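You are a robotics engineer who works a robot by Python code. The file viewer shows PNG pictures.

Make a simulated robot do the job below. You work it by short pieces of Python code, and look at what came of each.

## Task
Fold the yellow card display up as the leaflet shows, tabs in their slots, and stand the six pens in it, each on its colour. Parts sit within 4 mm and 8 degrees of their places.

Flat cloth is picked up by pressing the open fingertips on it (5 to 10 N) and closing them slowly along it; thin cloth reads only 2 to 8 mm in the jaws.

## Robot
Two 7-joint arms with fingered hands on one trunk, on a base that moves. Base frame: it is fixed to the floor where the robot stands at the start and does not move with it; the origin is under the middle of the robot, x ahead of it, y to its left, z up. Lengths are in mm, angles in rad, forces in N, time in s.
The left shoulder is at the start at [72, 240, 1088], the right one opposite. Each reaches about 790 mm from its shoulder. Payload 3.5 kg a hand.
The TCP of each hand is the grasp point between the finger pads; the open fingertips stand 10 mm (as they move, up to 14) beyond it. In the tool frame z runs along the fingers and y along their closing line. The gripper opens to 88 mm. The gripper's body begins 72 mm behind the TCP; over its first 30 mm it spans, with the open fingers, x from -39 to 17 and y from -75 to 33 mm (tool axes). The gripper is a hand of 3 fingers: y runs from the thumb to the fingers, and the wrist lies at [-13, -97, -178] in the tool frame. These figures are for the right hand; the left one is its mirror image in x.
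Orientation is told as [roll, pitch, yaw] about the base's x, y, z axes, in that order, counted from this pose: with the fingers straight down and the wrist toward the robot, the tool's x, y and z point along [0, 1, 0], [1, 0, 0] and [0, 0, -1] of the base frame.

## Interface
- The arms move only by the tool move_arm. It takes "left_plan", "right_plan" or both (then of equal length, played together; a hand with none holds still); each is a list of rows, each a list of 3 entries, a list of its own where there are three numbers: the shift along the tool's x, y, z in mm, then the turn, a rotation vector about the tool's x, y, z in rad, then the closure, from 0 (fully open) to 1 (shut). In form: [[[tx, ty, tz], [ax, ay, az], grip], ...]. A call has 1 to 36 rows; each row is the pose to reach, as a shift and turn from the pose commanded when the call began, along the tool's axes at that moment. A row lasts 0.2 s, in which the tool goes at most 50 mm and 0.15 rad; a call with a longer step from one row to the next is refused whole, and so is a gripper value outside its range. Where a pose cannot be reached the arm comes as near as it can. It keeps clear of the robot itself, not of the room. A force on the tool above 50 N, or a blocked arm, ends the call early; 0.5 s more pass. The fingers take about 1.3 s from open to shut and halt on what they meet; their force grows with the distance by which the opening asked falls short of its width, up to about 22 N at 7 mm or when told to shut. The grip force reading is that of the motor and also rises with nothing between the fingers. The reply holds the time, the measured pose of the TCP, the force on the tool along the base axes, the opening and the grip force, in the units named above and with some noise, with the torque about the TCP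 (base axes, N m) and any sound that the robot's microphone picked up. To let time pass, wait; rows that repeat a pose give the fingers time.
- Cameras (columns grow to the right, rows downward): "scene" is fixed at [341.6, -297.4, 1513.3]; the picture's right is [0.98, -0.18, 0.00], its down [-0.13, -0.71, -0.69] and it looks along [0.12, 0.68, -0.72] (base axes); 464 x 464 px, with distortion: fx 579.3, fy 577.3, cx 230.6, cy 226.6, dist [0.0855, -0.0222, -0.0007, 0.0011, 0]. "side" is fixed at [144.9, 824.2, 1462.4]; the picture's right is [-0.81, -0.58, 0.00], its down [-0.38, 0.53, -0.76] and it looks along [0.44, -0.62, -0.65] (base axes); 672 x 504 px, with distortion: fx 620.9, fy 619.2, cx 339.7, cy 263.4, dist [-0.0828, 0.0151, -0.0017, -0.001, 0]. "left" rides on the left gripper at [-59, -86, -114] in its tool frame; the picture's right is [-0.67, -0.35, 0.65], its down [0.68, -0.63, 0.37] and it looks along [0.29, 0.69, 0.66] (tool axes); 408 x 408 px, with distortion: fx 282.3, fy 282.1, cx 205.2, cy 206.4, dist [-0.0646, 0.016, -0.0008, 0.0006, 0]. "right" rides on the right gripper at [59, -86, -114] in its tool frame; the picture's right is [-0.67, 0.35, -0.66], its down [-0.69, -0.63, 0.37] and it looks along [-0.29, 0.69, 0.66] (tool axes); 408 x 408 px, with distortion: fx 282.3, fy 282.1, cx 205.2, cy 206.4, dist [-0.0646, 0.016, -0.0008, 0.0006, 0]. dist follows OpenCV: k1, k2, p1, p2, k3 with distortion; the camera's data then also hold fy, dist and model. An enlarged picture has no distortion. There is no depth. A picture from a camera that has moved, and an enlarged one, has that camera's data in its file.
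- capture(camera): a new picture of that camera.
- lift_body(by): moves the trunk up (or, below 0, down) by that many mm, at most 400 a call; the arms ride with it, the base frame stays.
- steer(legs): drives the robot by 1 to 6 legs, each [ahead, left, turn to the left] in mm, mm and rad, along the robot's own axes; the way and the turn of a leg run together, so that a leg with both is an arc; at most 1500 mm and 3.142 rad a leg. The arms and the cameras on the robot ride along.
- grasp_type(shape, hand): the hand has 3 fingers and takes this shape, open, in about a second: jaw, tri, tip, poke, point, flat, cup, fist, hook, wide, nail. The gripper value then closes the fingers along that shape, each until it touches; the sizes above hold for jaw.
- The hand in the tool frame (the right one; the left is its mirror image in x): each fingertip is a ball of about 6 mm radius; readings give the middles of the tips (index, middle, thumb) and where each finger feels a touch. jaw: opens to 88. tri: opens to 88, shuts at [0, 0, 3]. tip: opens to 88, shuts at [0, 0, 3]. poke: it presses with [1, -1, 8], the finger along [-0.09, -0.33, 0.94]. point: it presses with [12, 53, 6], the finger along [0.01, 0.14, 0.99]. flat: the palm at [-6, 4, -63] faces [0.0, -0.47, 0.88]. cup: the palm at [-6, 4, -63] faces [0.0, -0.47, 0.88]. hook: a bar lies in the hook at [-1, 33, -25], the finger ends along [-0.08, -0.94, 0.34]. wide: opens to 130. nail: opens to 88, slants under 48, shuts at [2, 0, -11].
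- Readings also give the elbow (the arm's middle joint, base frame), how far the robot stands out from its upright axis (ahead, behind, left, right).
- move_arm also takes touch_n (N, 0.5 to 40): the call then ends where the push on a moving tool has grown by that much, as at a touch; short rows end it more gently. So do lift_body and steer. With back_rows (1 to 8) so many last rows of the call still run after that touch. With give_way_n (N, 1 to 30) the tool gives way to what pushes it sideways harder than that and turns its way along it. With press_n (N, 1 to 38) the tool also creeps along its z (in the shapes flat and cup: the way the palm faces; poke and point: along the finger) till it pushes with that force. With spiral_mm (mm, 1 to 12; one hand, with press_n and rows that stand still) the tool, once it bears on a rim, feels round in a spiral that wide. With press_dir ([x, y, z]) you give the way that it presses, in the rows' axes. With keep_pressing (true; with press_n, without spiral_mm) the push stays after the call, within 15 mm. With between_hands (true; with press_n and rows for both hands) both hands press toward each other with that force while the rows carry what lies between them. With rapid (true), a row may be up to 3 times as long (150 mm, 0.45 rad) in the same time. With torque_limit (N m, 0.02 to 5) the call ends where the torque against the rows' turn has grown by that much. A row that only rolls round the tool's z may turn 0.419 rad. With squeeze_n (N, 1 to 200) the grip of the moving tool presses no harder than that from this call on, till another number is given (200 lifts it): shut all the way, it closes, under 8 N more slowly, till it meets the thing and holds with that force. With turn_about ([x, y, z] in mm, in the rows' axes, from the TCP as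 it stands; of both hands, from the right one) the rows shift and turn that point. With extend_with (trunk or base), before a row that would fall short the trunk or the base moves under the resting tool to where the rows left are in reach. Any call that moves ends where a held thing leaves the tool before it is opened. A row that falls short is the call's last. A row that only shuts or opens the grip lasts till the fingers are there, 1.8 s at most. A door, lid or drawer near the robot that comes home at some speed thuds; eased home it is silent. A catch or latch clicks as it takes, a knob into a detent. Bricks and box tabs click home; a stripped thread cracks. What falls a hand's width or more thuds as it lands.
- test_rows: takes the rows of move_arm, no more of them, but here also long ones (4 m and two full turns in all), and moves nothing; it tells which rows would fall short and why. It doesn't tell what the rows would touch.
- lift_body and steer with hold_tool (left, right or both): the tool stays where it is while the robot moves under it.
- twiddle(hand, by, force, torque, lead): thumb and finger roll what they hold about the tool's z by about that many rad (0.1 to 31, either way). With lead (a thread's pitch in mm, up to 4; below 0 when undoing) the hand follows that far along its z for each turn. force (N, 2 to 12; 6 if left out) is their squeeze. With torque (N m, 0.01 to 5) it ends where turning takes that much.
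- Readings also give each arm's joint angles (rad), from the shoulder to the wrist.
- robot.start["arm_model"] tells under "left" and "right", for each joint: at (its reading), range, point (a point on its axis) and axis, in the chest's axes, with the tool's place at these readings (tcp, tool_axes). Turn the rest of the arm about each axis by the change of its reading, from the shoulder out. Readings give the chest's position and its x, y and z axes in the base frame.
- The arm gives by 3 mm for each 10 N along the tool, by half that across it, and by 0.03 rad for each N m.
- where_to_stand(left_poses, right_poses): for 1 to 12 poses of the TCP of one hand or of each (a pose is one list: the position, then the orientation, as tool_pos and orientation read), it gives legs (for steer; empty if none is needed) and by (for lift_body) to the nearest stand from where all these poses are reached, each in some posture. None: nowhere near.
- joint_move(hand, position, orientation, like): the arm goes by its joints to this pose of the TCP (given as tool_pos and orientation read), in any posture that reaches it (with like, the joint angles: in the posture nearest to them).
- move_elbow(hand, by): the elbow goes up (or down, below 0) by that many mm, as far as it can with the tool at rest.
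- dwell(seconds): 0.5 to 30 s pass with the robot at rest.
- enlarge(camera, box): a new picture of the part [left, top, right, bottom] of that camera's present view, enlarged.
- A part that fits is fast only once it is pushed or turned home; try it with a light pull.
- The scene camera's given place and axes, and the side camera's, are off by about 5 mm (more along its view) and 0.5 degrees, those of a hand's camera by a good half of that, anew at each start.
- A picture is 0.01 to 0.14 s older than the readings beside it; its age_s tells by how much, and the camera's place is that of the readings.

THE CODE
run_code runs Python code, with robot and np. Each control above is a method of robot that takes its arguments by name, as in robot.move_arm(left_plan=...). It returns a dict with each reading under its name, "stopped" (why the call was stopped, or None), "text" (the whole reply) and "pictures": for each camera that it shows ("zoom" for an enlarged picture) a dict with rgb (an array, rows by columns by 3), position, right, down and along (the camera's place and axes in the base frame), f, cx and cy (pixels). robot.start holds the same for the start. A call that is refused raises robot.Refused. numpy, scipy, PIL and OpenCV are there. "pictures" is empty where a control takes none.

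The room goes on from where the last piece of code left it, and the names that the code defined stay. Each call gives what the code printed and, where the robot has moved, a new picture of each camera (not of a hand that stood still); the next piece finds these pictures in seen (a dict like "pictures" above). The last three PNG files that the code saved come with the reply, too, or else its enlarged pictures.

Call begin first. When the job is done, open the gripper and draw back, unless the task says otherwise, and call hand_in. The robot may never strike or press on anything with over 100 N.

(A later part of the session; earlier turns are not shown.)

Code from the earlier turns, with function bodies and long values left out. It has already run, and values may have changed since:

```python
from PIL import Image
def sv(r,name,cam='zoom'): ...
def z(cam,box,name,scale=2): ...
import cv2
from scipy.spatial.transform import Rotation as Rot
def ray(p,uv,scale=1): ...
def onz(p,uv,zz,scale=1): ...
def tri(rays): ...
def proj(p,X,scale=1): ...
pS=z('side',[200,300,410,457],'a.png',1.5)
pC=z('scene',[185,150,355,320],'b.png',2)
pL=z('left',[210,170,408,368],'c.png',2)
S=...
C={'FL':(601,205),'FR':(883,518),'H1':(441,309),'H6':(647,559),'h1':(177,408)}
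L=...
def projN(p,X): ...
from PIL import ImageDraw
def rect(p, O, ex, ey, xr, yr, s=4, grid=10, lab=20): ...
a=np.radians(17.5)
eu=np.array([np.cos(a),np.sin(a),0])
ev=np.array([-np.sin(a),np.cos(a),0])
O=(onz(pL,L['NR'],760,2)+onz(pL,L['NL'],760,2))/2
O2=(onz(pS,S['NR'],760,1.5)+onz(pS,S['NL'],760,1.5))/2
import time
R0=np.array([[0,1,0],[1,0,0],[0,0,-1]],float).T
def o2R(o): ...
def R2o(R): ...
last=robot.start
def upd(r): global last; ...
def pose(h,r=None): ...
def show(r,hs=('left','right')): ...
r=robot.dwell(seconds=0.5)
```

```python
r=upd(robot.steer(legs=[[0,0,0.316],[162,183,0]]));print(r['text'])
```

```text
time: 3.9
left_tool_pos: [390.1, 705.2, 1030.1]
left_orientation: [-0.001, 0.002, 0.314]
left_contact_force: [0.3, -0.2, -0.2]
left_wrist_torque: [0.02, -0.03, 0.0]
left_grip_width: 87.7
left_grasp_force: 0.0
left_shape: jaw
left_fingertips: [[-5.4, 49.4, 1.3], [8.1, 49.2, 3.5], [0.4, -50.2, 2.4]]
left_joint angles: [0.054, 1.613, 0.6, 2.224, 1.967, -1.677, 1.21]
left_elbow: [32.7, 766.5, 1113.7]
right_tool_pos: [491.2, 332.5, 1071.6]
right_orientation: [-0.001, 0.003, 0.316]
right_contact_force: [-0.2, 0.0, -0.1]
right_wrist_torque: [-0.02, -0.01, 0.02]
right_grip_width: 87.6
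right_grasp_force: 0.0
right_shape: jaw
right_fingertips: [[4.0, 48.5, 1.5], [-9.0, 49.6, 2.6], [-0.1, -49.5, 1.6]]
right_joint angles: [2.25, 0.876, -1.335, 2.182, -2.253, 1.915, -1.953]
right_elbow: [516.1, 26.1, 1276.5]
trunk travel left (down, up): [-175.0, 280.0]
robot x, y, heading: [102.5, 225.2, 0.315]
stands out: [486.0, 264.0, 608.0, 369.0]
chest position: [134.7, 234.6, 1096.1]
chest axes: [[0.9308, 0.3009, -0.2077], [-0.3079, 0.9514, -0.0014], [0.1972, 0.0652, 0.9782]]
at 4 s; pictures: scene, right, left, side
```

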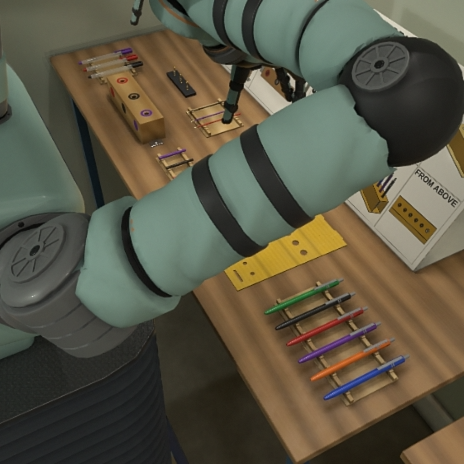

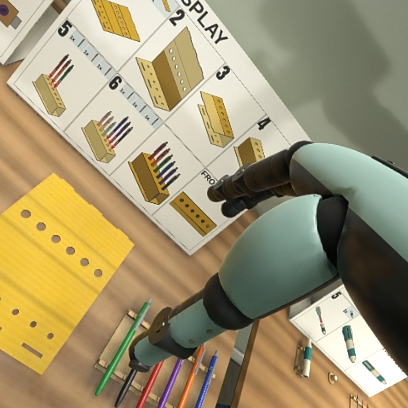

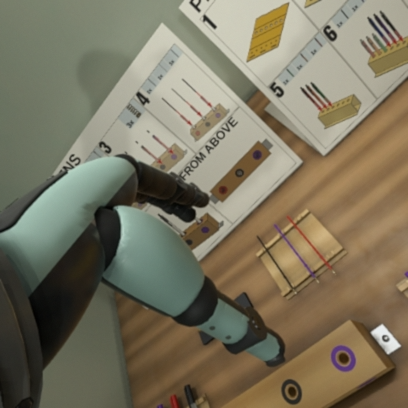

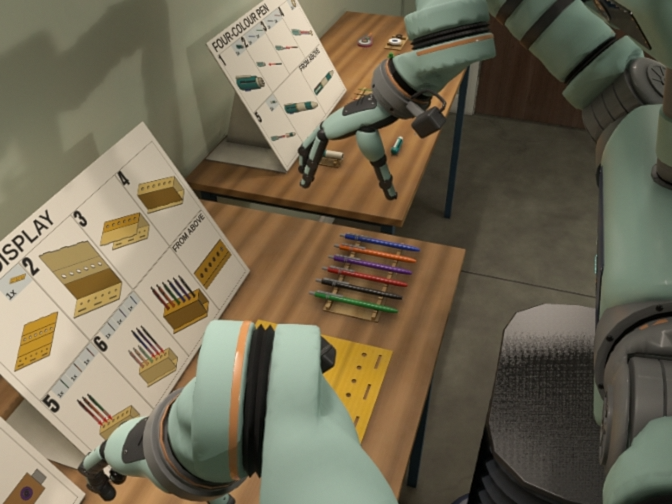

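```python
z('right',[20,0,290,270],'a.png',2.5)
A=np.radians(17.9);EU=np.array([np.cos(A),np.sin(A),0]);EV=np.array([-np.sin(A),np.cos(A),0]);EZ=np.array([0,0,1.])
OW=np.array([426.5,352.2,0]);RW=np.stack([EU,EV,EZ],1)
def W(u,v=None,zz=None):
    if v is None: u,v,zz=u
    return OW+RW@np.array([u,v,zz],float)
def toW(X): return RW.T@(np.array(X,float)-OW)
def WR(roll=0,pitch=0,yaw=0): # degrees, in the work frame
    return RW@Rot.from_euler('xyz',[roll,pitch,yaw],degrees=True).as_matrix()@R0
cmd={h:pose(h) for h in('left','right')};grip={'left':0.,'right':0.}
def sync(h=None):
    for k in ([h] if h else ['left','right']): cmd[k]=pose(k)
def row(base,p,R,g):
    p0,Rr=base
    return [[float(x) for x in Rr.T@(p-p0)],[float(x) for x in Rot.from_matrix(Rr.T@R).as_rotvec()],float(g)]
def interp(a,b,n):
    rv=Rot.from_matrix(a[1].T@b[1]).as_rotvec()
    return [(a[0]+(b[0]-a[0])*t,a[1]@Rot.from_rotvec(rv*t).as_matrix()) for t in np.arange(1,n+1)/n]
def nsteps(a,b,mm,rad):
    return max(1,int(np.ceil(max(np.linalg.norm(b[0]-a[0])/mm,np.linalg.norm(Rot.from_matrix(a[1].T@b[1]).as_rotvec())/rad))))
def st(r=None,hs=('left','right')):
    r=r or last
    print('t',r['time'],'stopped:',r['stopped'])
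    for h in hs:
        p,R=pose(h,r); e=Rot.from_matrix(RW.T@R@R0.T).as_euler('xyz',degrees=True)
        F=r.get(h+'_mean force',r[h+'_contact_force'])
        print(' ',h,toW(p),e,'F',RW.T@np.array(F),'w',r[h+'_grip_width'],'gf',r[h+'_grasp_force'],'elb',toW(r[h+'_elbow']).round(),'q',r[h+'_joint angles'])
    for l in r['text'].split('\n'):
        k=l.split(':')[0]
        if not any(s in k for s in('time','tool_pos','orientation','contact_force','mean force','wrist_torque','grip_width','grasp_force','_shape','fingertips','joint angles','_elbow','trunk travel','robot x','stands out','chest')): print('  >>',l)
def play(paths,gs=None,**kw):
    # paths: {hand:[(p,R),...]}, gs:{hand:[g...]}
    n=max(len(v) for v in paths.values());r=None
    for i in range(0,n,36):
        args={}
        for h,P in paths.items():
            P=P+[P[-1]]*(n-len(P)); G=(gs or {}).get(h,[grip[h]]); G=list(G)+[G[-1]]*(n-len(G))
            args[h+'_plan']=[row(cmd[h],p,R,g) for (p,R),g in zip(P[i:i+36],G[i:i+36])]
            args['_'+h]=(P[i:i+36][-1],G[i:i+36][-1])
        ends={h:args.pop('_'+h) for h in paths}
        r=upd(robot.move_arm(**args,**kw))
        for h in paths:
            grip[h]=ends[h][1]
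            if r['stopped'] or 'press_n' in kw or 'give_way_n' in kw: sync(h)
            else:
                cmd[h]=ends[h][0]
                if np.linalg.norm(cmd[h][0]-pose(h)[0])>6: print('!! off',h,np.linalg.norm(cmd[h][0]-pose(h)[0])); sync(h)
        if r['stopped']: break
    return r
def go(h,p=None,R=None,g=None,mm=30,rad=0.12,hold=0,**kw):
    b=(cmd[h][0] if p is None else np.array(p,float),cmd[h][1] if R is None else R)
    P=interp(cmd[h],b,nsteps(cmd[h],b,mm,rad))+[b]*hold
    return play({h:P},{h:[grip[h] if g is None else g]},**kw)
def test(h,poses):
    rows=[row(cmd[h],p,R,grip[h]) for p,R in poses]
    return robot.test_rows(**{h+'_plan':rows})
def jm(h,p,R,like=None):
    kw={} if like is None else {'like':[float(x) for x in like]}
    r=upd(robot.joint_move(hand=h,position=[float(x) for x in p],orientation=[float(x) for x in R2o(R)],**kw)); sync(h); return r
r=upd(robot.grasp_type(shape='nail',hand='right'));print(r['text'])
r=go('right',g=0.6);st();print(r['right_fingertips'])
z('right',[110,110,330,330],'b.png',2)
z('side',[270,70,450,220],'c.png',1.5)
```

```text
time: 4.8
left_tool_pos: [390.2, 705.3, 1029.8]
left_orientation: [-0.001, 0.002, 0.314]
left_contact_force: [0.2, 0.4, 0.2]
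left_wrist_torque: [0.0, -0.03, 0.01]
left_grip_width: 87.7
left_grasp_force: 0.1
left_shape: jaw
left_fingertips: [[-5.4, 49.4, 1.3], [8.1, 49.2, 3.5], [0.4, -50.2, 2.4]]
left_joint angles: [0.054, 1.613, 0.599, 2.224, 1.967, -1.676, 1.208]
left_elbow: [35.3, 770.4, 1112.5]
right_tool_pos: [491.3, 332.5, 1071.5]
right_orientation: [-0.001, 0.005, 0.316]
right_contact_force: [0.5, -0.1, 0.3]
right_wrist_torque: [0.01, 0.0, -0.01]
right_grip_width: 86.0
right_grasp_force: 0.1
right_shape: nail
right_fingertips: [[-0.4, 47.4, 2.1], [-7.2, -2.7, -35.3], [-0.1, -49.5, 1.6]]
right_joint angles: [2.25, 0.876, -1.335, 2.18, -2.253, 1.913, -1.953]
right_elbow: [516.1, 26.1, 1276.5]
trunk travel left (down, up): [-175.0, 280.0]
robot x, y, heading: [102.4, 225.0, 0.315]
stands out: [487.0, 264.0, 608.0, 368.0]
chest position: [134.6, 234.3, 1096.1]
chest axes: [[0.9308, 0.3009, -0.2077], [-0.3078, 0.9514, -0.0013], [0.1972, 0.0652, 0.9782]]
t 7.2 stopped: None
  left [  73.9  347.1 1029.9] [-0.1  0.1  0.1] F [-0. -0.  0.] w 87.7 gf 0.1 elb [-244.  518. 1112.] q [0.054, 1.613, 0.599, 2.224, 1.967, -1.676, 1.208]
  right [  54.9  -40.  1073.8] [-0.1  0.3  0.2] F [ 0.1  0.1 -0. ] w 35.7 gf 0.0 elb [ -15. -339. 1276.] q [2.253, 0.881, -1.332, 2.183, -2.248, 1.916, -1.955]
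  >> right joints allow a turn about the tool's z of: [5.411, -1.047]
[[0.4, 22.7, -11.5], [-7.3, -3.2, -40.0], [0.5, -23.6, -11.6]]
at 7 s; pictures: scene, right, side, a.png, b.png, c.png
```

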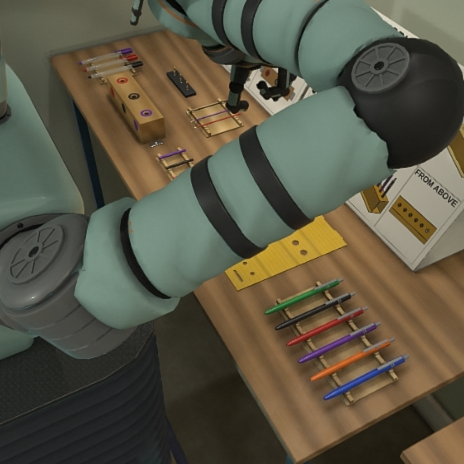

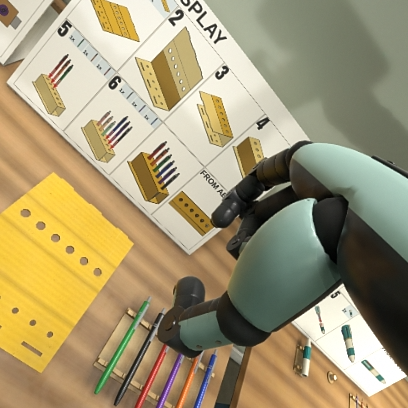

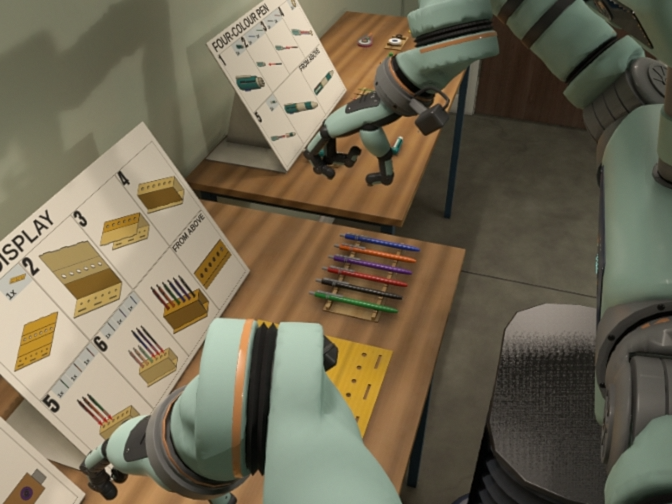

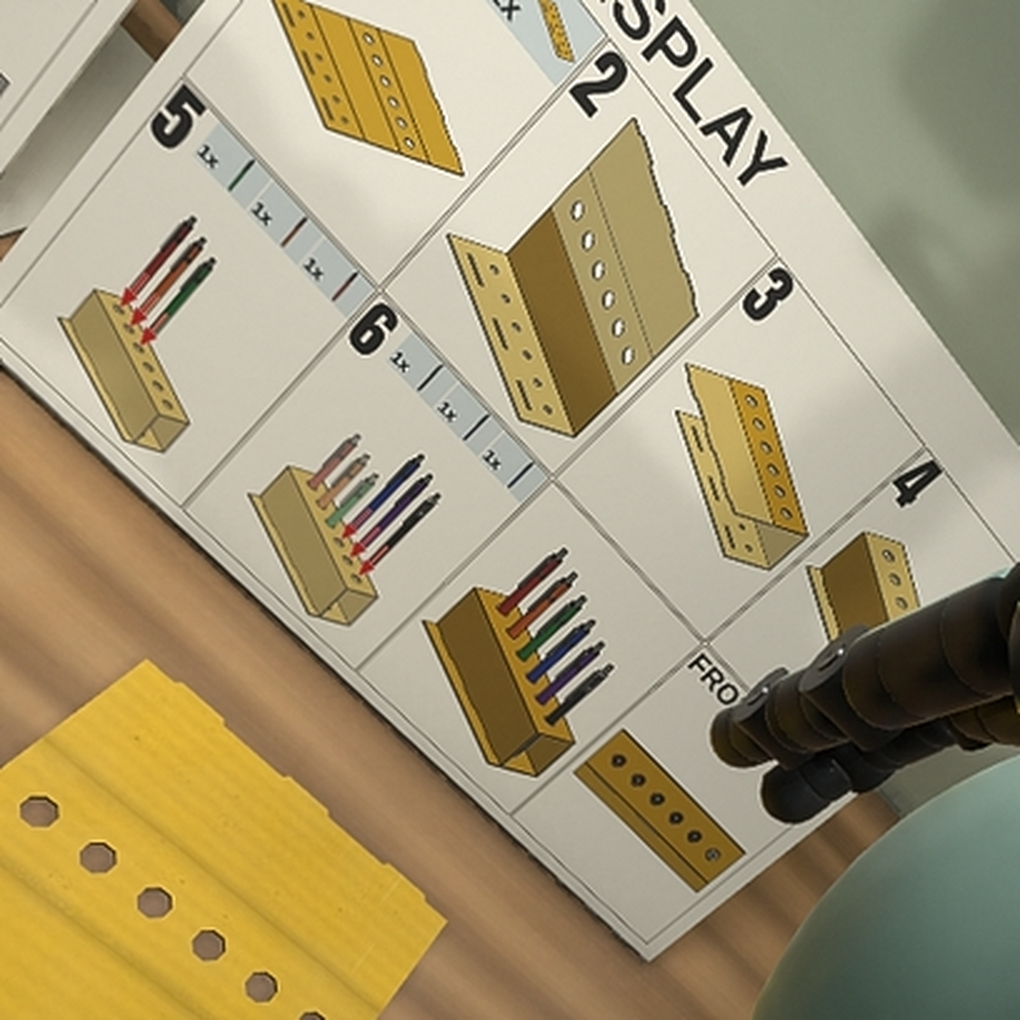

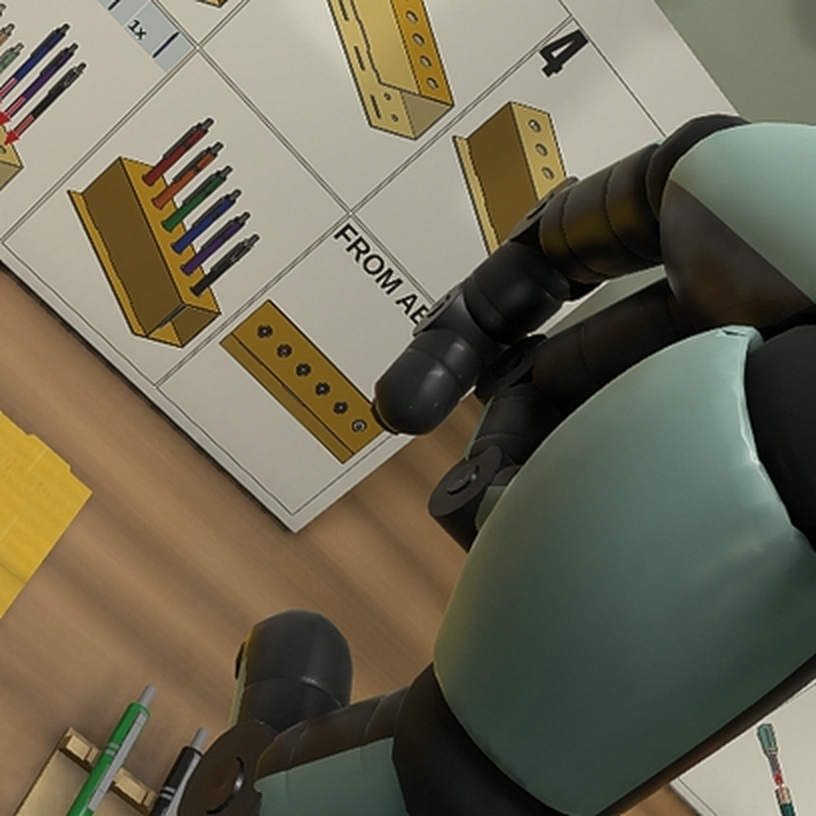

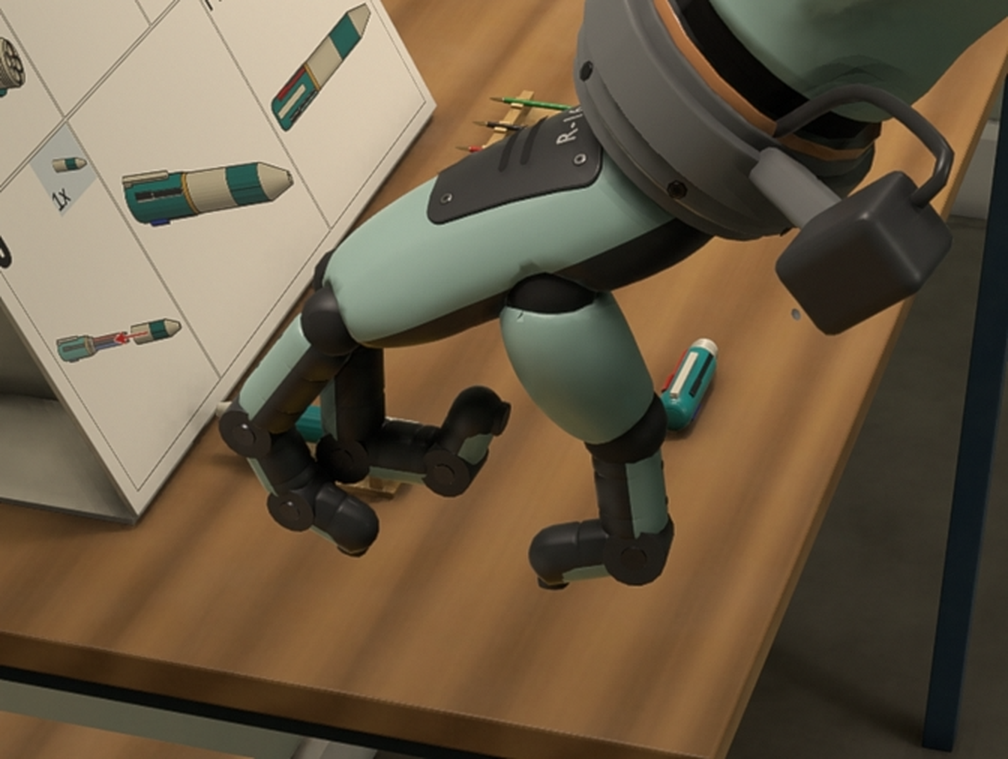

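```python
from scipy.optimize import least_squares
AM=robot.start['arm_model']
def chest(r=None):
    r=r or last
    return np.array(r['chest position'],float),np.array(r['chest axes'],float).T
def fk(h,q,ch=None,pts=False):
    m=AM[h];T=np.eye(4);P=[]
    for i in range(7):
        a=np.array(m['axis'][i]);a=a/np.linalg.norm(a);p=np.array(m['point'][i])
        P.append(T[:3,:3]@p+T[:3,3])
        Ri=Rot.from_rotvec(a*(q[i]-m['at'][i])).as_matrix();Ti=np.eye(4);Ti[:3,:3]=Ri;Ti[:3,3]=p-Ri@p;T=T@Ti
    cp,cR=ch or chest()
    p=cp+cR@(T[:3,:3]@np.array(m['tcp'])+T[:3,3]);R=cR@T[:3,:3]@np.array(m['tool_axes']).T
    if pts: return p,R,[cp+cR@x for x in P]
    return p,R
for h in('left','right'):
    p,R,P=fk(h,last[h+'_joint angles'],pts=True);print(p-pose(h)[0],Rot.from_matrix(R.T@pose(h)[1]).as_rotvec()*57.3,[toW(x) for x in P])
    print([R.T@(x-p) for x in P[4:]])
def ik(h,p,R,q0,w=3.0,ch=None):
    lo,hi=np.array(AM[h]['range']).T;lo=lo+0.05;hi=hi-0.05
    q0=np.clip(q0,lo+1e-3,hi-1e-3)
    def f(q):
        a,b=fk(h,q,ch);return np.r_[a-p,200*Rot.from_matrix(b.T@R).as_rotvec(),w*0.1*(q-q0)]
    s=least_squares(f,q0,bounds=(lo,hi),max_nfev=60);return s.x,np.linalg.norm(s.fun[:6])
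rng=np.random.default_rng(0)
def iks(h,p,R,n=12,ch=None):
    lo,hi=np.array(AM[h]['range']).T;out=[]
    for i in range(n):
        q,e=ik(h,p,R,rng.uniform(lo,hi)*0.8 if i else np.array(last[h+'_joint angles']),ch=ch)
        if e<1: out.append(q)
    return out
np.set_printoptions(precision=2)
t=time.time()
for q in iks('right',W(200,-40,800),WR()): print(q,toW(fk('right',q,pts=True)[2][3]).round())
print(time.time()-t)
```

```text
[-2.6 -3.9  4.8] [ 0.3 -0.1 -0.1] [array([-278.2,  149.2, 1089.2]), array([-277.2,  216.5, 1089. ]), array([-275.3,  306.8, 1092.5]), array([-244.7,  516.2, 1113.1]), array([-163.9,  480.4, 1150.6]), array([ -27.2,  356.8, 1212.3]), array([   6. ,  356.8, 1168.5])]
[array([ 136.2, -233.9, -116.3]), array([  12.7,  -96.9, -177.8]), array([  12.7,  -63.8, -133.9])]
[-3.1 -2.2  3.1] [ 0.3 -0.1 -0.1] [array([-278. , -196.9, 1089.2]), array([-256.5, -254.7, 1116.4]), array([-186.8, -288. , 1163.3]), array([ -15.1, -338.7, 1278.3]), array([  -9. , -243. , 1281.3]), array([ -45.7,  -53.9, 1254.6]), array([ -12.6,  -53.9, 1210.8])]
[array([-201.7,  -60.5, -204.4]), array([ -12.6,  -96.9, -177.8]), array([ -12.6,  -63.8, -133.9])]
[ 1.66  0.61 -1.64  1.7  -2.75  1.42 -1.83] [  43. -312. 1087.]
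[ 2.18  0.37 -2.32  1.68  1.24 -0.81  2.39] [  28. -208. 1207.]
[ 1.59  0.61 -1.56  1.7  -2.81  1.48 -1.91] [  40. -318. 1069.]
[ 1.38  0.58 -1.29  1.7   1.13 -1.67  1.99] [  26. -327. 1012.]
[ 0.69 -0.35 -0.11  1.66  0.11 -1.83  0.83] [-139. -135.  847.]
[ 1.65  0.61 -1.62  1.7  -2.77  1.43 -1.85] [  42. -313. 1083.]
[ 1.85  0.57 -1.88  1.7  -2.59  1.23 -1.62] [  46. -287. 1133.]
[ 2.05  0.47 -2.15  1.69 -2.43  0.99 -1.36] [  39. -244. 1182.]
[ 0.75 -0.09 -0.33  1.67  0.42 -1.97  1.15] [-105. -198.  842.]
[ 1.03  0.36 -0.82  1.68  0.92 -1.94  1.71] [ -24. -301.  909.]
3.8285694122314453
at 7 s; pictures: none, as the robot has not moved
```

```python
q,e=ik('right',W(30,-170,1040),WR(),np.array([0.9,0.9,-0.6,2.2,1.5,-1.7,1.6]));print(q,e,toW(fk('right',q,pts=True)[2][3]))
r=jm('right',W(30,-170,1040),WR(),like=q);st()
r=go('right',W(90,-130,930),WR());st()
```

```text
[ 1.46  1.01 -0.55  2.46  2.61 -2.81  2.8 ] 11.502670991995712 [  -9.64 -435.8  1104.71]
Traceback (most recent call last):
  File "code11", line 3, in <module>
    r=jm('right',W(30,-170,1040),WR(),like=q);st()
  File "code9", line 60, in jm
    r=upd(robot.joint_move(hand=h,position=[float(x) for x in p],orientation=[float(x) for x in R2o(R)],**kw)); sync(h); return r
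          ~~~~~~~~~~~~~~~~^^^^^^^^^^^^^^^^^^^^^^^^^^^^^^^^^^^^^^^^^^^^^^^^^^^^^^^^^^^^^^^^^^^^^^^^^^^^^^^^^^^
Refused: it found no way there; nothing moved
at 7 s; pictures: scene, side
```

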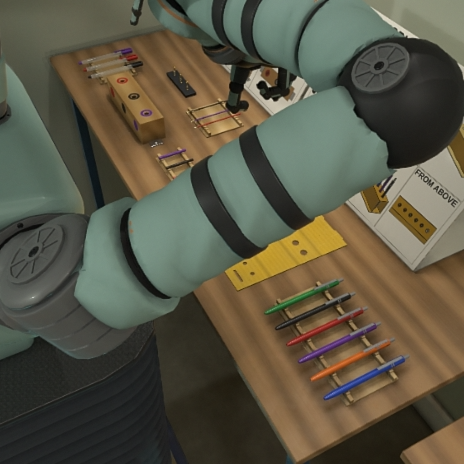

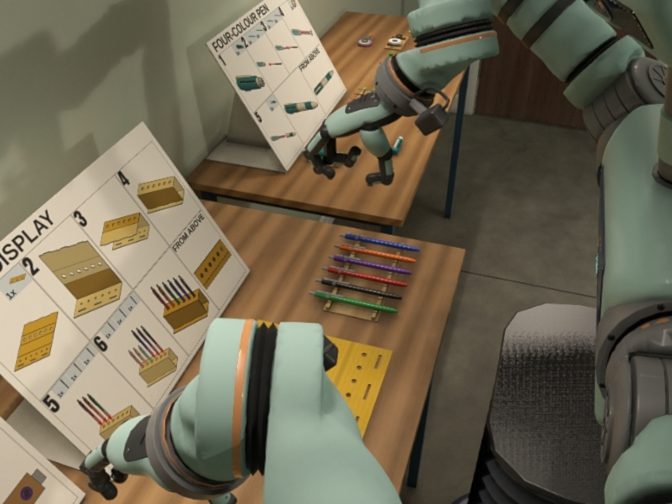

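```python
for i in range(7): print(i,AM['left']['axis'][i],AM['right']['axis'][i])
ax=np.array(AM['right']['axis']);print([np.degrees(np.arccos(ax[i]@ax[i+1])) for i in range(6)])
for P in (W(70,-380,1000),W(100,-200,950)):
  print()
  for q in iks('right',P,WR(),n=14): print(q,toW(fk('right',q,pts=True)[2][3]).round())
```

```text
0 [0.0011, -0.955, -0.2968] [-0.0006, -0.9557, 0.2943]
1 [0.9984, -0.0155, 0.0535] [0.6296, -0.229, -0.7424]
2 [-0.0132, -0.999, -0.042] [0.6511, -0.3659, 0.665]
3 [0.6077, 0.0253, -0.7938] [-0.7112, 0.0119, 0.7029]
4 [-0.6221, 0.6365, -0.4559] [-0.1561, 0.9722, -0.1744]
5 [-0.9079, -0.3065, -0.286] [-0.1494, 0.3228, -0.9346]
6 [-0.7563, -0.002, 0.6542] [0.7554, 0.0018, -0.6553]
[np.float64(90.00061764850317), np.float64(89.99841519873847), np.float64(89.99931416951922), np.float64(89.99990030534366), np.float64(59.9906221139469), np.float64(59.98890708363715)]

[ 2.    2.08 -1.68  2.37 -2.07  1.2  -2.66] [-268. -548. 1189.]
[ 0.42  1.16  0.4   2.32 -2.78  2.27  2.95] [-187. -536.  988.]
[ 0.54  0.95  0.44  2.32  2.23 -2.72  1.69] [-152. -502.  944.]
[ 0.52  0.99  0.43  2.32  2.17 -2.62  1.63] [-159. -509.  950.]
[-0.2   1.7   0.67  2.28  1.81 -1.43  1.2 ] [-256. -562. 1139.]
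[ 0.41  2.52 -0.4   2.32  1.88 -0.44  0.88] [-265. -450. 1327.]
[ 0.07  1.57  0.48  2.29  1.84 -1.62  1.25] [-243. -565. 1098.]

[ 1.85  1.37 -1.53  2.42 -2.52  1.52 -1.99] [ -71. -482. 1193.]
[ 1.26  1.22 -0.83  2.4   1.65 -1.97  2.03] [ -60. -490. 1084.]
[-0.69  2.52  0.96  2.28  1.48 -1.09  1.95] [-111. -437. 1267.]
[ 1.03  1.   -0.52  2.39  1.76 -2.34  2.08] [ -55. -467. 1008.]
[-0.69  2.52  0.96  2.28  1.48 -1.09  1.95] [-111. -437. 1267.]
[ 1.21  1.19 -0.77  2.4   1.66 -2.03  2.04] [ -59. -487. 1071.]
[ 1.4   1.29 -1.    2.41  1.61 -1.83  2.03] [ -63. -492. 1116.]
[ 1.05  1.03 -0.55  2.39  1.74 -2.3   2.08] [ -56. -471. 1016.]
[ 1.58  1.34 -1.22  2.42  1.56 -1.69  2.02] [ -66. -490. 1151.]
[ 1.3   1.25 -0.88  2.41  1.63 -1.92  2.03] [ -61. -491. 1095.]
at 7 s; pictures: none, as the robot has not moved
```

```python
sync()
cal=[]
def cap(cam):
    r=upd(robot.capture(camera=cam)); return r['pictures'][cam]
r=robot.capture(camera='right');print(r.keys())
r=go('right',W(120,-130,930),WR(),hold=2);st(hs=['right'])
```

```text
dict_keys(['stopped', 'text', 'taken', 'pictures'])
t 9.2 stopped: None
  right [ 118.81 -128.33  930.3 ] [-0.06  0.29  0.21] F [ 0.61  0.   -0.29] w 36.2 gf 0.0 elb [  -9. -419. 1188.] q [1.883, 1.086, -1.56, 2.288, -2.59, 1.606, -1.885]
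  >> right joints allow a turn about the tool's z of: [5.585, -0.873]
at 9 s; pictures: scene, right, side
```

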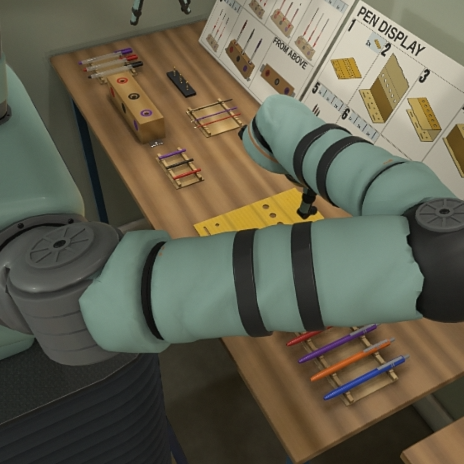

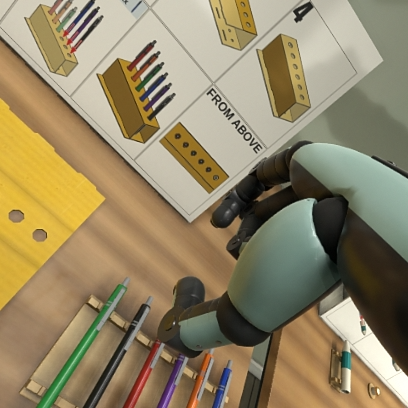

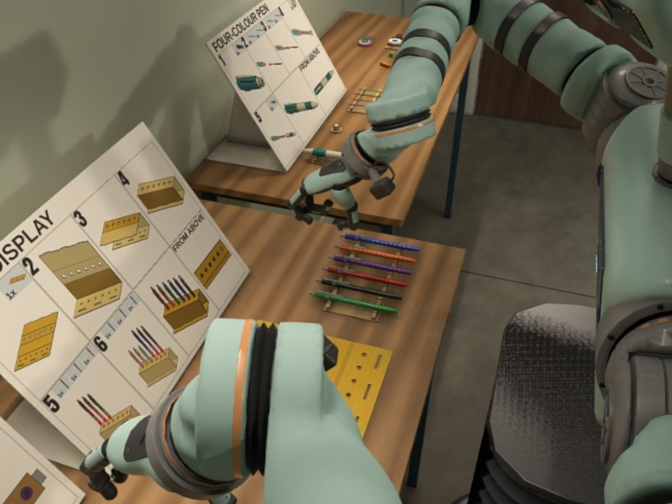

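```python
def cap(cam): return robot.capture(camera=cam)['pictures'][cam]
def sheet(ps,name,cols=3,size=340):
    rows=(len(ps)+cols-1)//cols;im=Image.new('RGB',(cols*size,rows*size))
    for i,p in enumerate(ps):
        a=p if isinstance(p,Image.Image) else Image.fromarray(p['rgb']); a=a.copy(); a.thumbnail((size,size),Image.LANCZOS) if max(a.size)>=size else None
        if max(a.size)<size: a=a.resize((int(a.width*size/max(a.size)),int(a.height*size/max(a.size))),Image.LANCZOS)
        im.paste(a,((i%cols)*size,(i//cols)*size))
    im.save(name)
calR=[]
for P,o in [((70,-130,900),(0,0,70)),((50,-70,860),(0,0,40)),((10,-60,900),(0,10,20)),((10,-40,850),(0,0,0)),((60,-10,850),(0,15,-15)),((90,-40,830),(0,0,20)),((20,-60,820),(-15,0,40)),((110,-90,830),(0,0,80)),((40,-80,950),(-15,20,30))]:
    r=go('right',W(P),WR(*o),hold=3);st(hs=['right'])
    p=cap('right');p['tool']=pose('right');calR.append(p)
    if r['stopped']:break
sheet(calR,'a.png')
```

```text
t 12.9 stopped: None
  right [  71.82 -128.7   899.3 ] [-0.29  0.   69.65] F [0.05 0.05 0.1 ] w 36.2 gf 0.1 elb [ -52. -376. 1302.] q [2.484, 1.004, -2.553, 2.238, -2.299, -0.047, -2.103]
  >> right joints allow a turn about the tool's z of: [6.283, 0.0]
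t 14.6 stopped: None
  right [ 50.74 -69.67 858.4 ] [-0.06 -0.17 39.68] F [ 0.3   0.14 -0.03] w 36.2 gf 0.1 elb [   8. -375. 1204.] q [2.035, 0.941, -1.976, 2.388, -2.758, 0.967, -1.756]
  >> right joints allow a turn about the tool's z of: [5.934, -2.793]
t 16.1 stopped: None
  right [ 10.35 -59.04 898.5 ] [-0.4   9.8  19.63] F [-0.18 -0.01  0.02] w 36.2 gf 0.0 elb [   4. -331. 1245.] q [2.201, 0.826, -1.843, 2.423, -2.356, 1.253, -1.623]
  >> right joints allow a turn about the tool's z of: [5.236, -0.873]
t 17.6 stopped: None
  right [ 11.71 -38.57 848.  ] [ 0.17 -0.34 -0.2 ] F [ 0.03 -0.06 -0.4 ] w 36.2 gf 0.1 elb [  30. -239. 1213.] q [2.143, 0.494, -1.92, 2.377, -2.697, 1.648, -1.136]
  >> right joints allow a turn about the tool's z of: [5.061, -0.349]
t 19.1 stopped: None
  right [ 61.11  -8.6  848.6 ] [  0.06  14.73 -15.15] F [ 0.05  0.17 -0.19] w 36.2 gf 0.1 elb [  42. -261. 1185.] q [2.03, 0.543, -1.765, 2.012, -2.267, 1.517, -1.365]
  >> right joints allow a turn about the tool's z of: [5.061, -1.222]
t 21.0 stopped: None
  right [ 90.86 -38.18 827.9 ] [-0.11 -0.17 19.8 ] F [-0.04 -0.02 -0.12] w 36.2 gf 0.1 elb [  32. -312. 1184.] q [2.011, 0.696, -1.967, 2.187, -2.765, 1.211, -1.513]
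  >> right joints allow a turn about the tool's z of: [5.585, -3.142]
!! off right 39.51632170391125
t 22.7 stopped: None
  right [ 58.41 -51.13 822.7 ] [-7.79 -0.34 29.54] F [-1.12  1.41 -0.2 ] w 36.2 gf 0.0 elb [  14. -237. 1243.] q [2.251, 0.496, -2.239, 2.276, -2.862, 1.1, -1.255]
  >> right hand out of reach, approached as far as the arm can: row 3 (row 3: joint 5 at its end (1 is at the shoulder); short by 19.0 mm and 0.105 rad)
  >> right joints allow a turn about the tool's z of: [5.585, 0.0]
!! off right 64.57543845871938
t 23.3 stopped: None
  right [ 59.6  -50.04 824.2 ] [-7.91 -0.34 31.2 ] F [-0.07  0.44  0.3 ] w 36.2 gf 0.1 elb [  23. -255. 1233.] q [2.248, 0.557, -2.197, 2.302, -2.847, 1.115, -1.344]
  >> right hand out of reach, approached as far as the arm can: row 1 (row 1: joint 5 at its end (1 is at the shoulder); short by 6.0 mm and 0.087 rad)
  >> right joints allow a turn about the tool's z of: [5.76, -2.618]
t 25.0 stopped: None
  right [ 39.59 -80.46 950.1 ] [-14.84  19.94  29.6 ] F [-0.33  0.09 -0.27] w 36.2 gf 0.0 elb [ -60. -276. 1340.] q [2.649, 0.726, -2.128, 2.22, -1.682, 0.967, -2.238]
  >> right joints allow a turn about the tool's z of: [1.396, -0.524]
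at 25 s; pictures: scene, right, side, a.png
```

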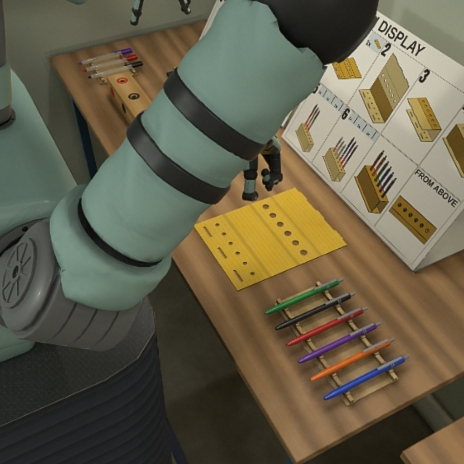

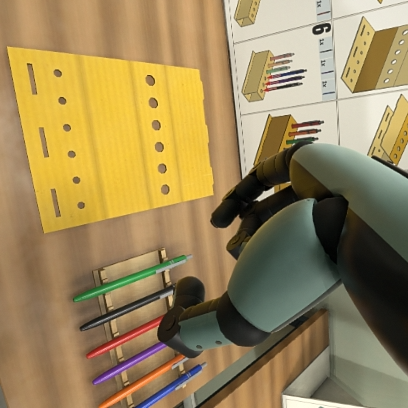

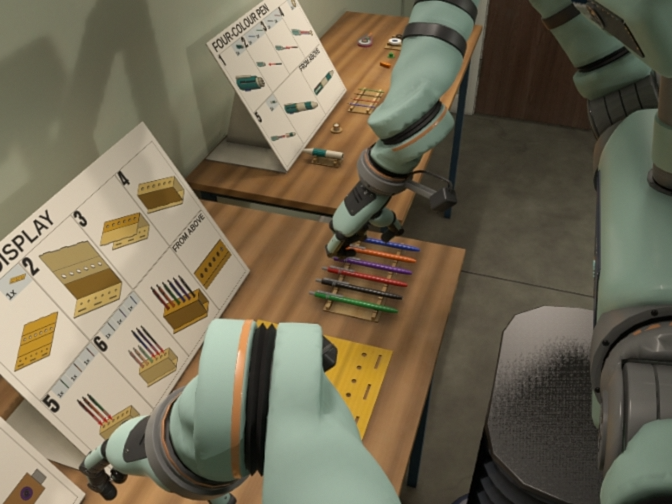

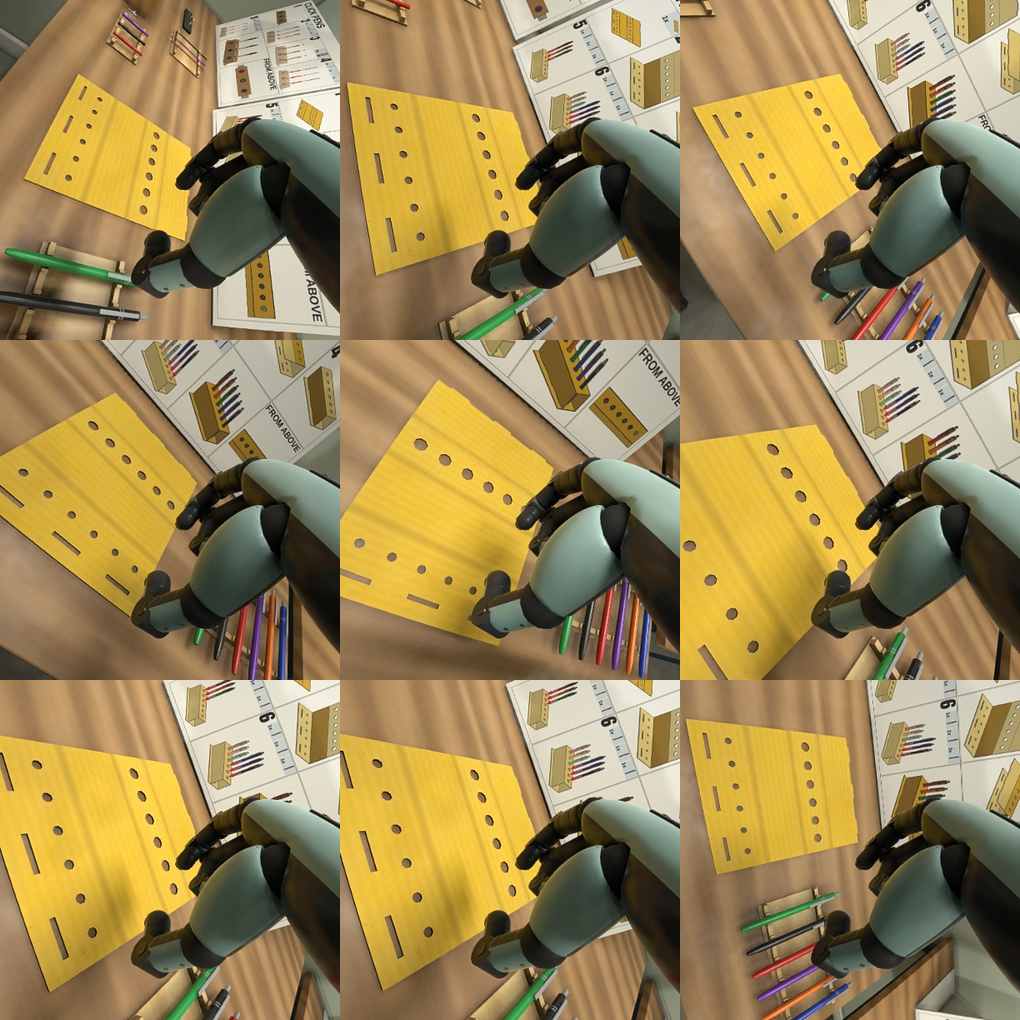

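```python
r=go('right',W(40,-330,1000),WR(0,0,0));st(hs=['right'])
try:
    r=jm('right',W(40,-380,1000),WR(),like=[0.3,1.4,0.3,2.29,1.84,-1.7,1.25]);st(hs=['right'])
except robot.Refused as e: print(e)
```

```text
t 28.8 stopped: None
  right [  40.12 -334.53  999.6 ] [0.4  0.23 0.26] F [ 0.7  -0.44 -0.3 ] w 36.2 gf 0.0 elb [-204. -558. 1044.] q [0.37, 1.417, 0.419, 2.478, -2.456, 2.044, -2.909]
  >> right joints allow a turn about the tool's z of: [0.175, -0.175]
t 33.8 stopped: None
  right [  39.34 -379.25 1000.3 ] [-0.23  0.17 -0.2 ] F [ 0.06 -0.13  0.4 ] w 36.2 gf 0.2 elb [-240. -562. 1037.] q [0.113, 1.4, 0.649, 2.393, 2.019, -1.955, 1.372]
at 34 s; pictures: scene, right, side
```

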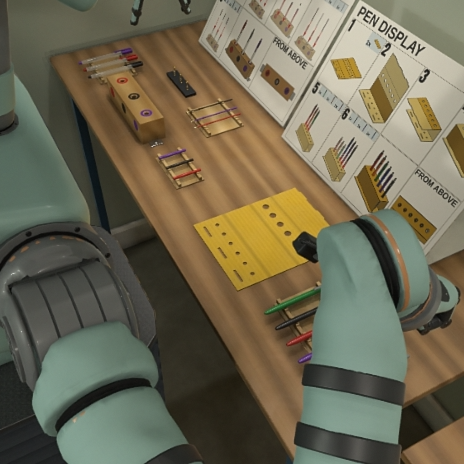

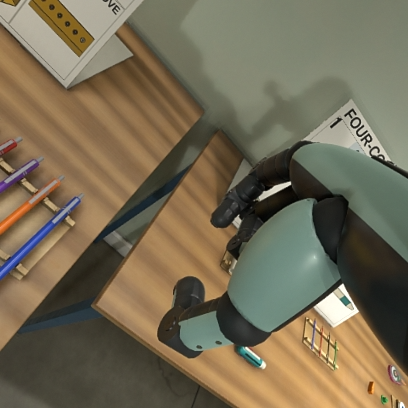

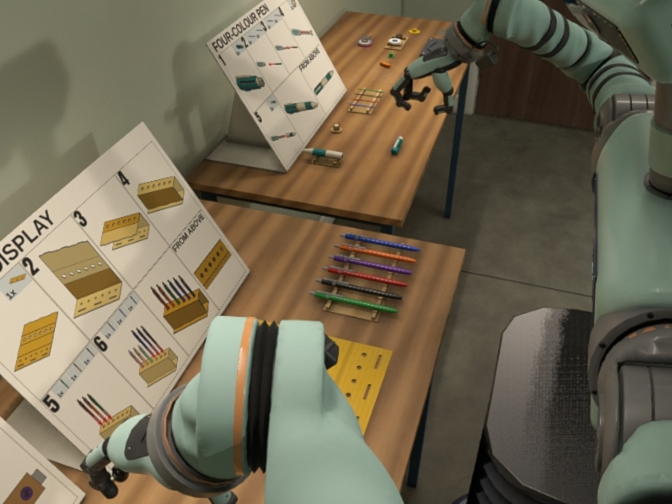

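```python
pscene0=cap('scene')
calL=[]
sync()
r=go('left',W(70,200,930),WR(0,0,-30))
for P,o in [((70,130,900),(0,0,-70)),((50,70,860),(0,0,-40)),((10,60,900),(0,10,-20)),((10,40,850),(0,0,0)),((60,10,850),(0,15,15)),((90,40,830),(0,0,-20)),((20,60,830),(15,0,-40)),((110,90,830),(0,0,-80)),((40,80,950),(15,20,-30))]:
    r=go('left',W(P),WR(*o),hold=3);st(hs=['left'])
    p=cap('left');p['tool']=pose('left');calL.append(p)
    if r['stopped']:break
pside0=cap('side')
sheet(calL,'a.png')
```

```text
t 38.1 stopped: None
  left [ 69.67 128.51 901.9 ] [ -0.06  -0.11 -70.27] F [-0.16 -0.38  0.11] w 87.6 gf 0.1 elb [-114.  422. 1219.] q [-0.852, 2.402, 0.949, 2.142, 2.297, -0.487, -0.347]
  >> left joints allow a turn about the tool's z of: [0.698, -0.175]
!! off left 6.2518644542038615
t 39.5 stopped: None
  left [ 49.02  74.33 864.4 ] [ -0.29  -0.17 -41.39] F [-0.41 -0.6   0.1 ] w 87.6 gf 0.1 elb [ -66.  396. 1183.] q [-1.157, 2.56, 1.244, 2.337, 1.072, -0.813, 1.452]
  >> left hand out of reach, approached as far as the arm can: row 5 (row 5: joint 1, 2 at its end (1 is at the shoulder); short by 5.0 mm and 0.035 rad)
  >> left joints allow a turn about the tool's z of: [0.175, 0.0]
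!! off left 48.819702385973336
t 40.1 stopped: None
  left [ 45.7   74.46 870.  ] [ -0.29   0.74 -38.98] F [-0.98  0.21 -0.7 ] w 87.6 gf 0.1 elb [ -65.  394. 1183.] q [-1.157, 2.559, 1.278, 2.356, 1.126, -0.881, 1.497]
  >> left hand out of reach, approached as far as the arm can: row 1 (row 1: joint 1, 2 at its end (1 is at the shoulder); short by 7.0 mm and 0.052 rad)
  >> left joints allow a turn about the tool's z of: [0.349, 0.0]
!! off left 53.321809162884875
t 40.5 stopped: None
  left [ 43.82  75.17 871.5 ] [ -0.46   0.86 -38.07] F [ 0.6  -0.09 -0.3 ] w 87.6 gf 0.0 elb [ -66.  396. 1187.] q [-1.155, 2.559, 1.279, 2.365, 1.126, -0.899, 1.527]
  >> left hand out of reach, approached as far as the arm can: row 1 (row 1: joint 1, 2 at its end (1 is at the shoulder); short by 9.0 mm and 0.105 rad)
  >> left joints allow a turn about the tool's z of: [0.349, 0.0]
!! off left 70.42421214870836
t 40.8 stopped: None
  left [ 44.05  75.2  871.3 ] [ -0.46   0.86 -38.07] F [-0.6   0.09 -0.6 ] w 87.6 gf 0.0 elb [ -66.  396. 1187.] q [-1.155, 2.559, 1.278, 2.363, 1.126, -0.899, 1.525]
  >> left hand out of reach, approached as far as the arm can: row 1 (row 1: joint 1, 2 at its end (1 is at the shoulder); short by 10.0 mm and 0.105 rad)
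  >> left joints allow a turn about the tool's z of: [0.349, 0.0]
!! off left 71.5085622234543
t 41.2 stopped: None
  left [ 44.23  75.77 871.7 ] [ -0.4    1.09 -37.55] F [-0.56 -1.08  0.2 ] w 87.6 gf 0.0 elb [ -66.  396. 1187.] q [-1.155, 2.559, 1.278, 2.363, 1.126, -0.904, 1.534]
  >> left hand out of reach, approached as far as the arm can: row 1 (row 1: joint 1, 2 at its end (1 is at the shoulder); short by 23.0 mm and 0.105 rad)
  >> left joints allow a turn about the tool's z of: [0.349, 0.0]
!! off left 49.14890552736832
t 41.6 stopped: None
  left [ 43.86  74.63 870.4 ] [ -0.4    1.09 -37.55] F [-0.51  0.06  0.4 ] w 87.6 gf 0.2 elb [ -67.  395. 1182.] q [-1.155, 2.557, 1.276, 2.367, 1.124, -0.904, 1.538]
  >> left hand out of reach, approached as far as the arm can: row 1 (row 1: joint 1, 2 at its end (1 is at the shoulder); short by 16.0 mm and 0.087 rad)
  >> left joints allow a turn about the tool's z of: [0.349, 0.0]
!! off left 38.75672899370029
t 42.9 stopped: None
  left [ 78.64  85.36 852.3 ] [  0.     0.11 -58.75] F [ 0.41 -0.34 -0.1 ] w 87.6 gf 0.0 elb [ -66.  395. 1180.] q [-1.154, 2.553, 1.169, 2.142, 1.398, -0.475, 0.644]
  >> left hand out of reach, approached as far as the arm can: row 4 (row 4: joint 1, 2 at its end (1 is at the shoulder); short by 6.0 mm and 0.052 rad)
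  >> left joints allow a turn about the tool's z of: [0.0, 0.0]
!! off left 70.43896704106282
t 43.9 stopped: None
  left [ 66.46  86.04 885.  ] [  3.44   7.56 -50.04] F [-0.12 -0.7  -0.1 ] w 87.6 gf 0.1 elb [ -70.  396. 1188.] q [-1.148, 2.557, 1.354, 2.213, 1.536, -0.885, 0.93]
  >> left hand out of reach, approached as far as the arm can: row 3 (row 3: joint 1, 2 at its end (1 is at the shoulder); short by 17.0 mm and 0.105 rad)
  >> left joints allow a turn about the tool's z of: [0.349, 0.0]
at 44 s; pictures: scene, left, side, a.png
```

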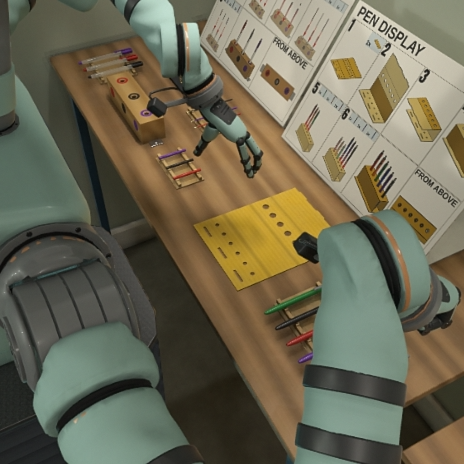

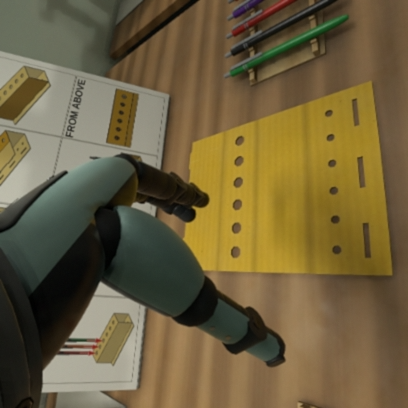

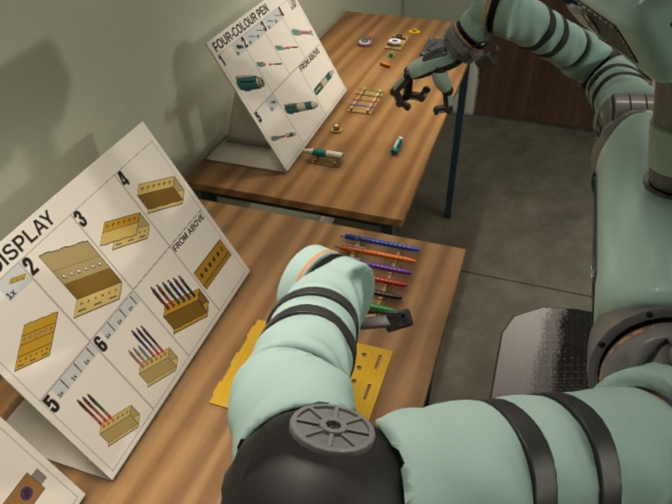

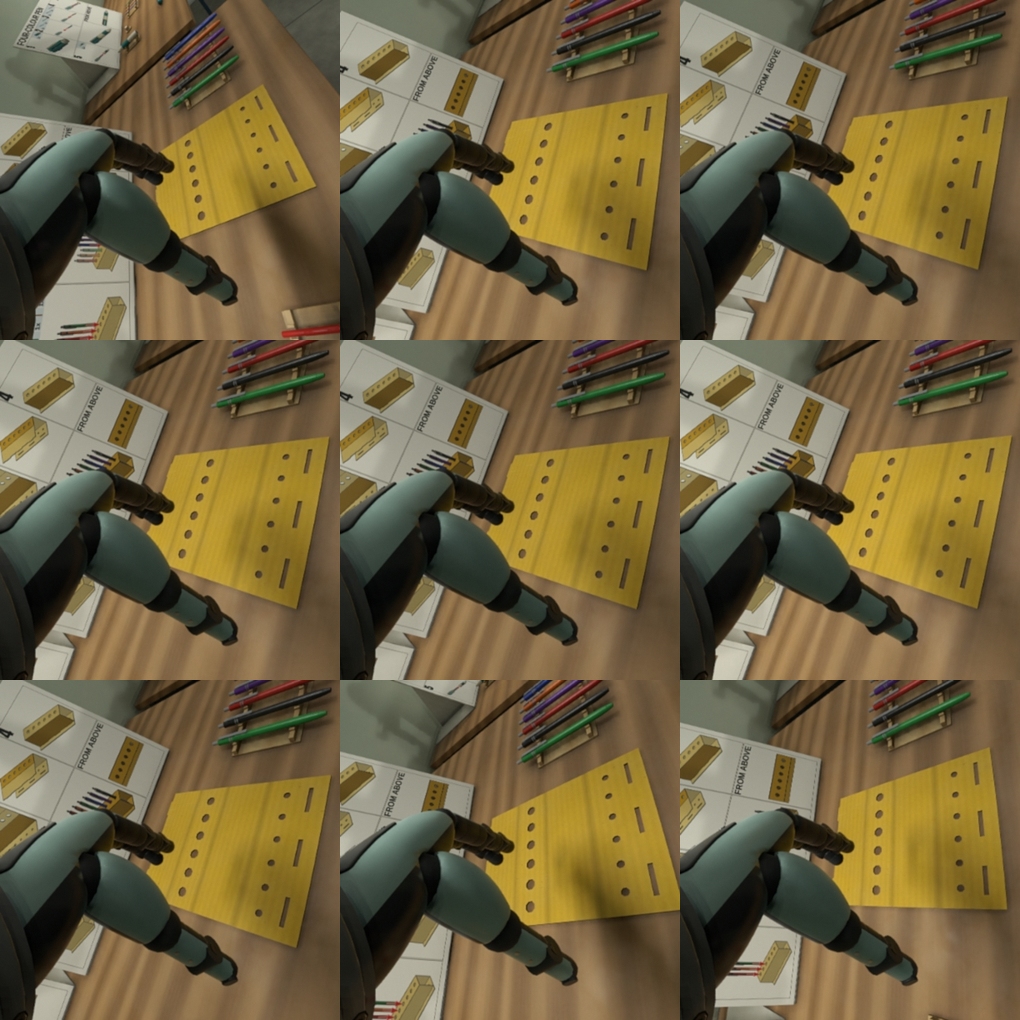

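```python
calL=[calL[0],calL[1],calL[7],calL[8]]
sync()
r=go('left',W(80,200,950),WR(0,0,-40));st(hs=['left'])
q,e=ik('left',W(90,150,940),WR(0,0,-20),np.array([1.3,1.0,-0.9,2.3,1.5,-1.7,1.8]));print(q,e,toW(fk('left',q,pts=True)[2][3]))
try:
    r=jm('left',W(90,150,940),WR(0,0,-20),like=q);st(hs=['left'])
except robot.Refused as e: print(e)
```

```text
t 45.4 stopped: None
  left [ 76.29 201.72 949.7 ] [ -0.17   0.11 -39.9 ] F [ 0.19 -0.38 -0.1 ] w 87.6 gf 0.0 elb [-183.  472. 1203.] q [-0.791, 2.096, 1.044, 2.257, 1.855, -0.764, 0.531]
  >> left joints allow a turn about the tool's z of: [1.047, -1.571]
[ 1.18  1.35 -0.75  2.43  1.59 -1.59  1.5 ] 0.0005725879917348714 [ -88.17  465.25 1083.11]
t 48.5 stopped: None
  left [ 90.16 149.32 940.5 ] [ -0.06   0.23 -19.96] F [-0.53 -0.35  0.4 ] w 87.6 gf 0.0 elb [ -87.  466. 1084.] q [1.208, 1.36, -0.75, 2.44, 1.614, -1.604, 1.524]
at 49 s; pictures: scene, left, side
```

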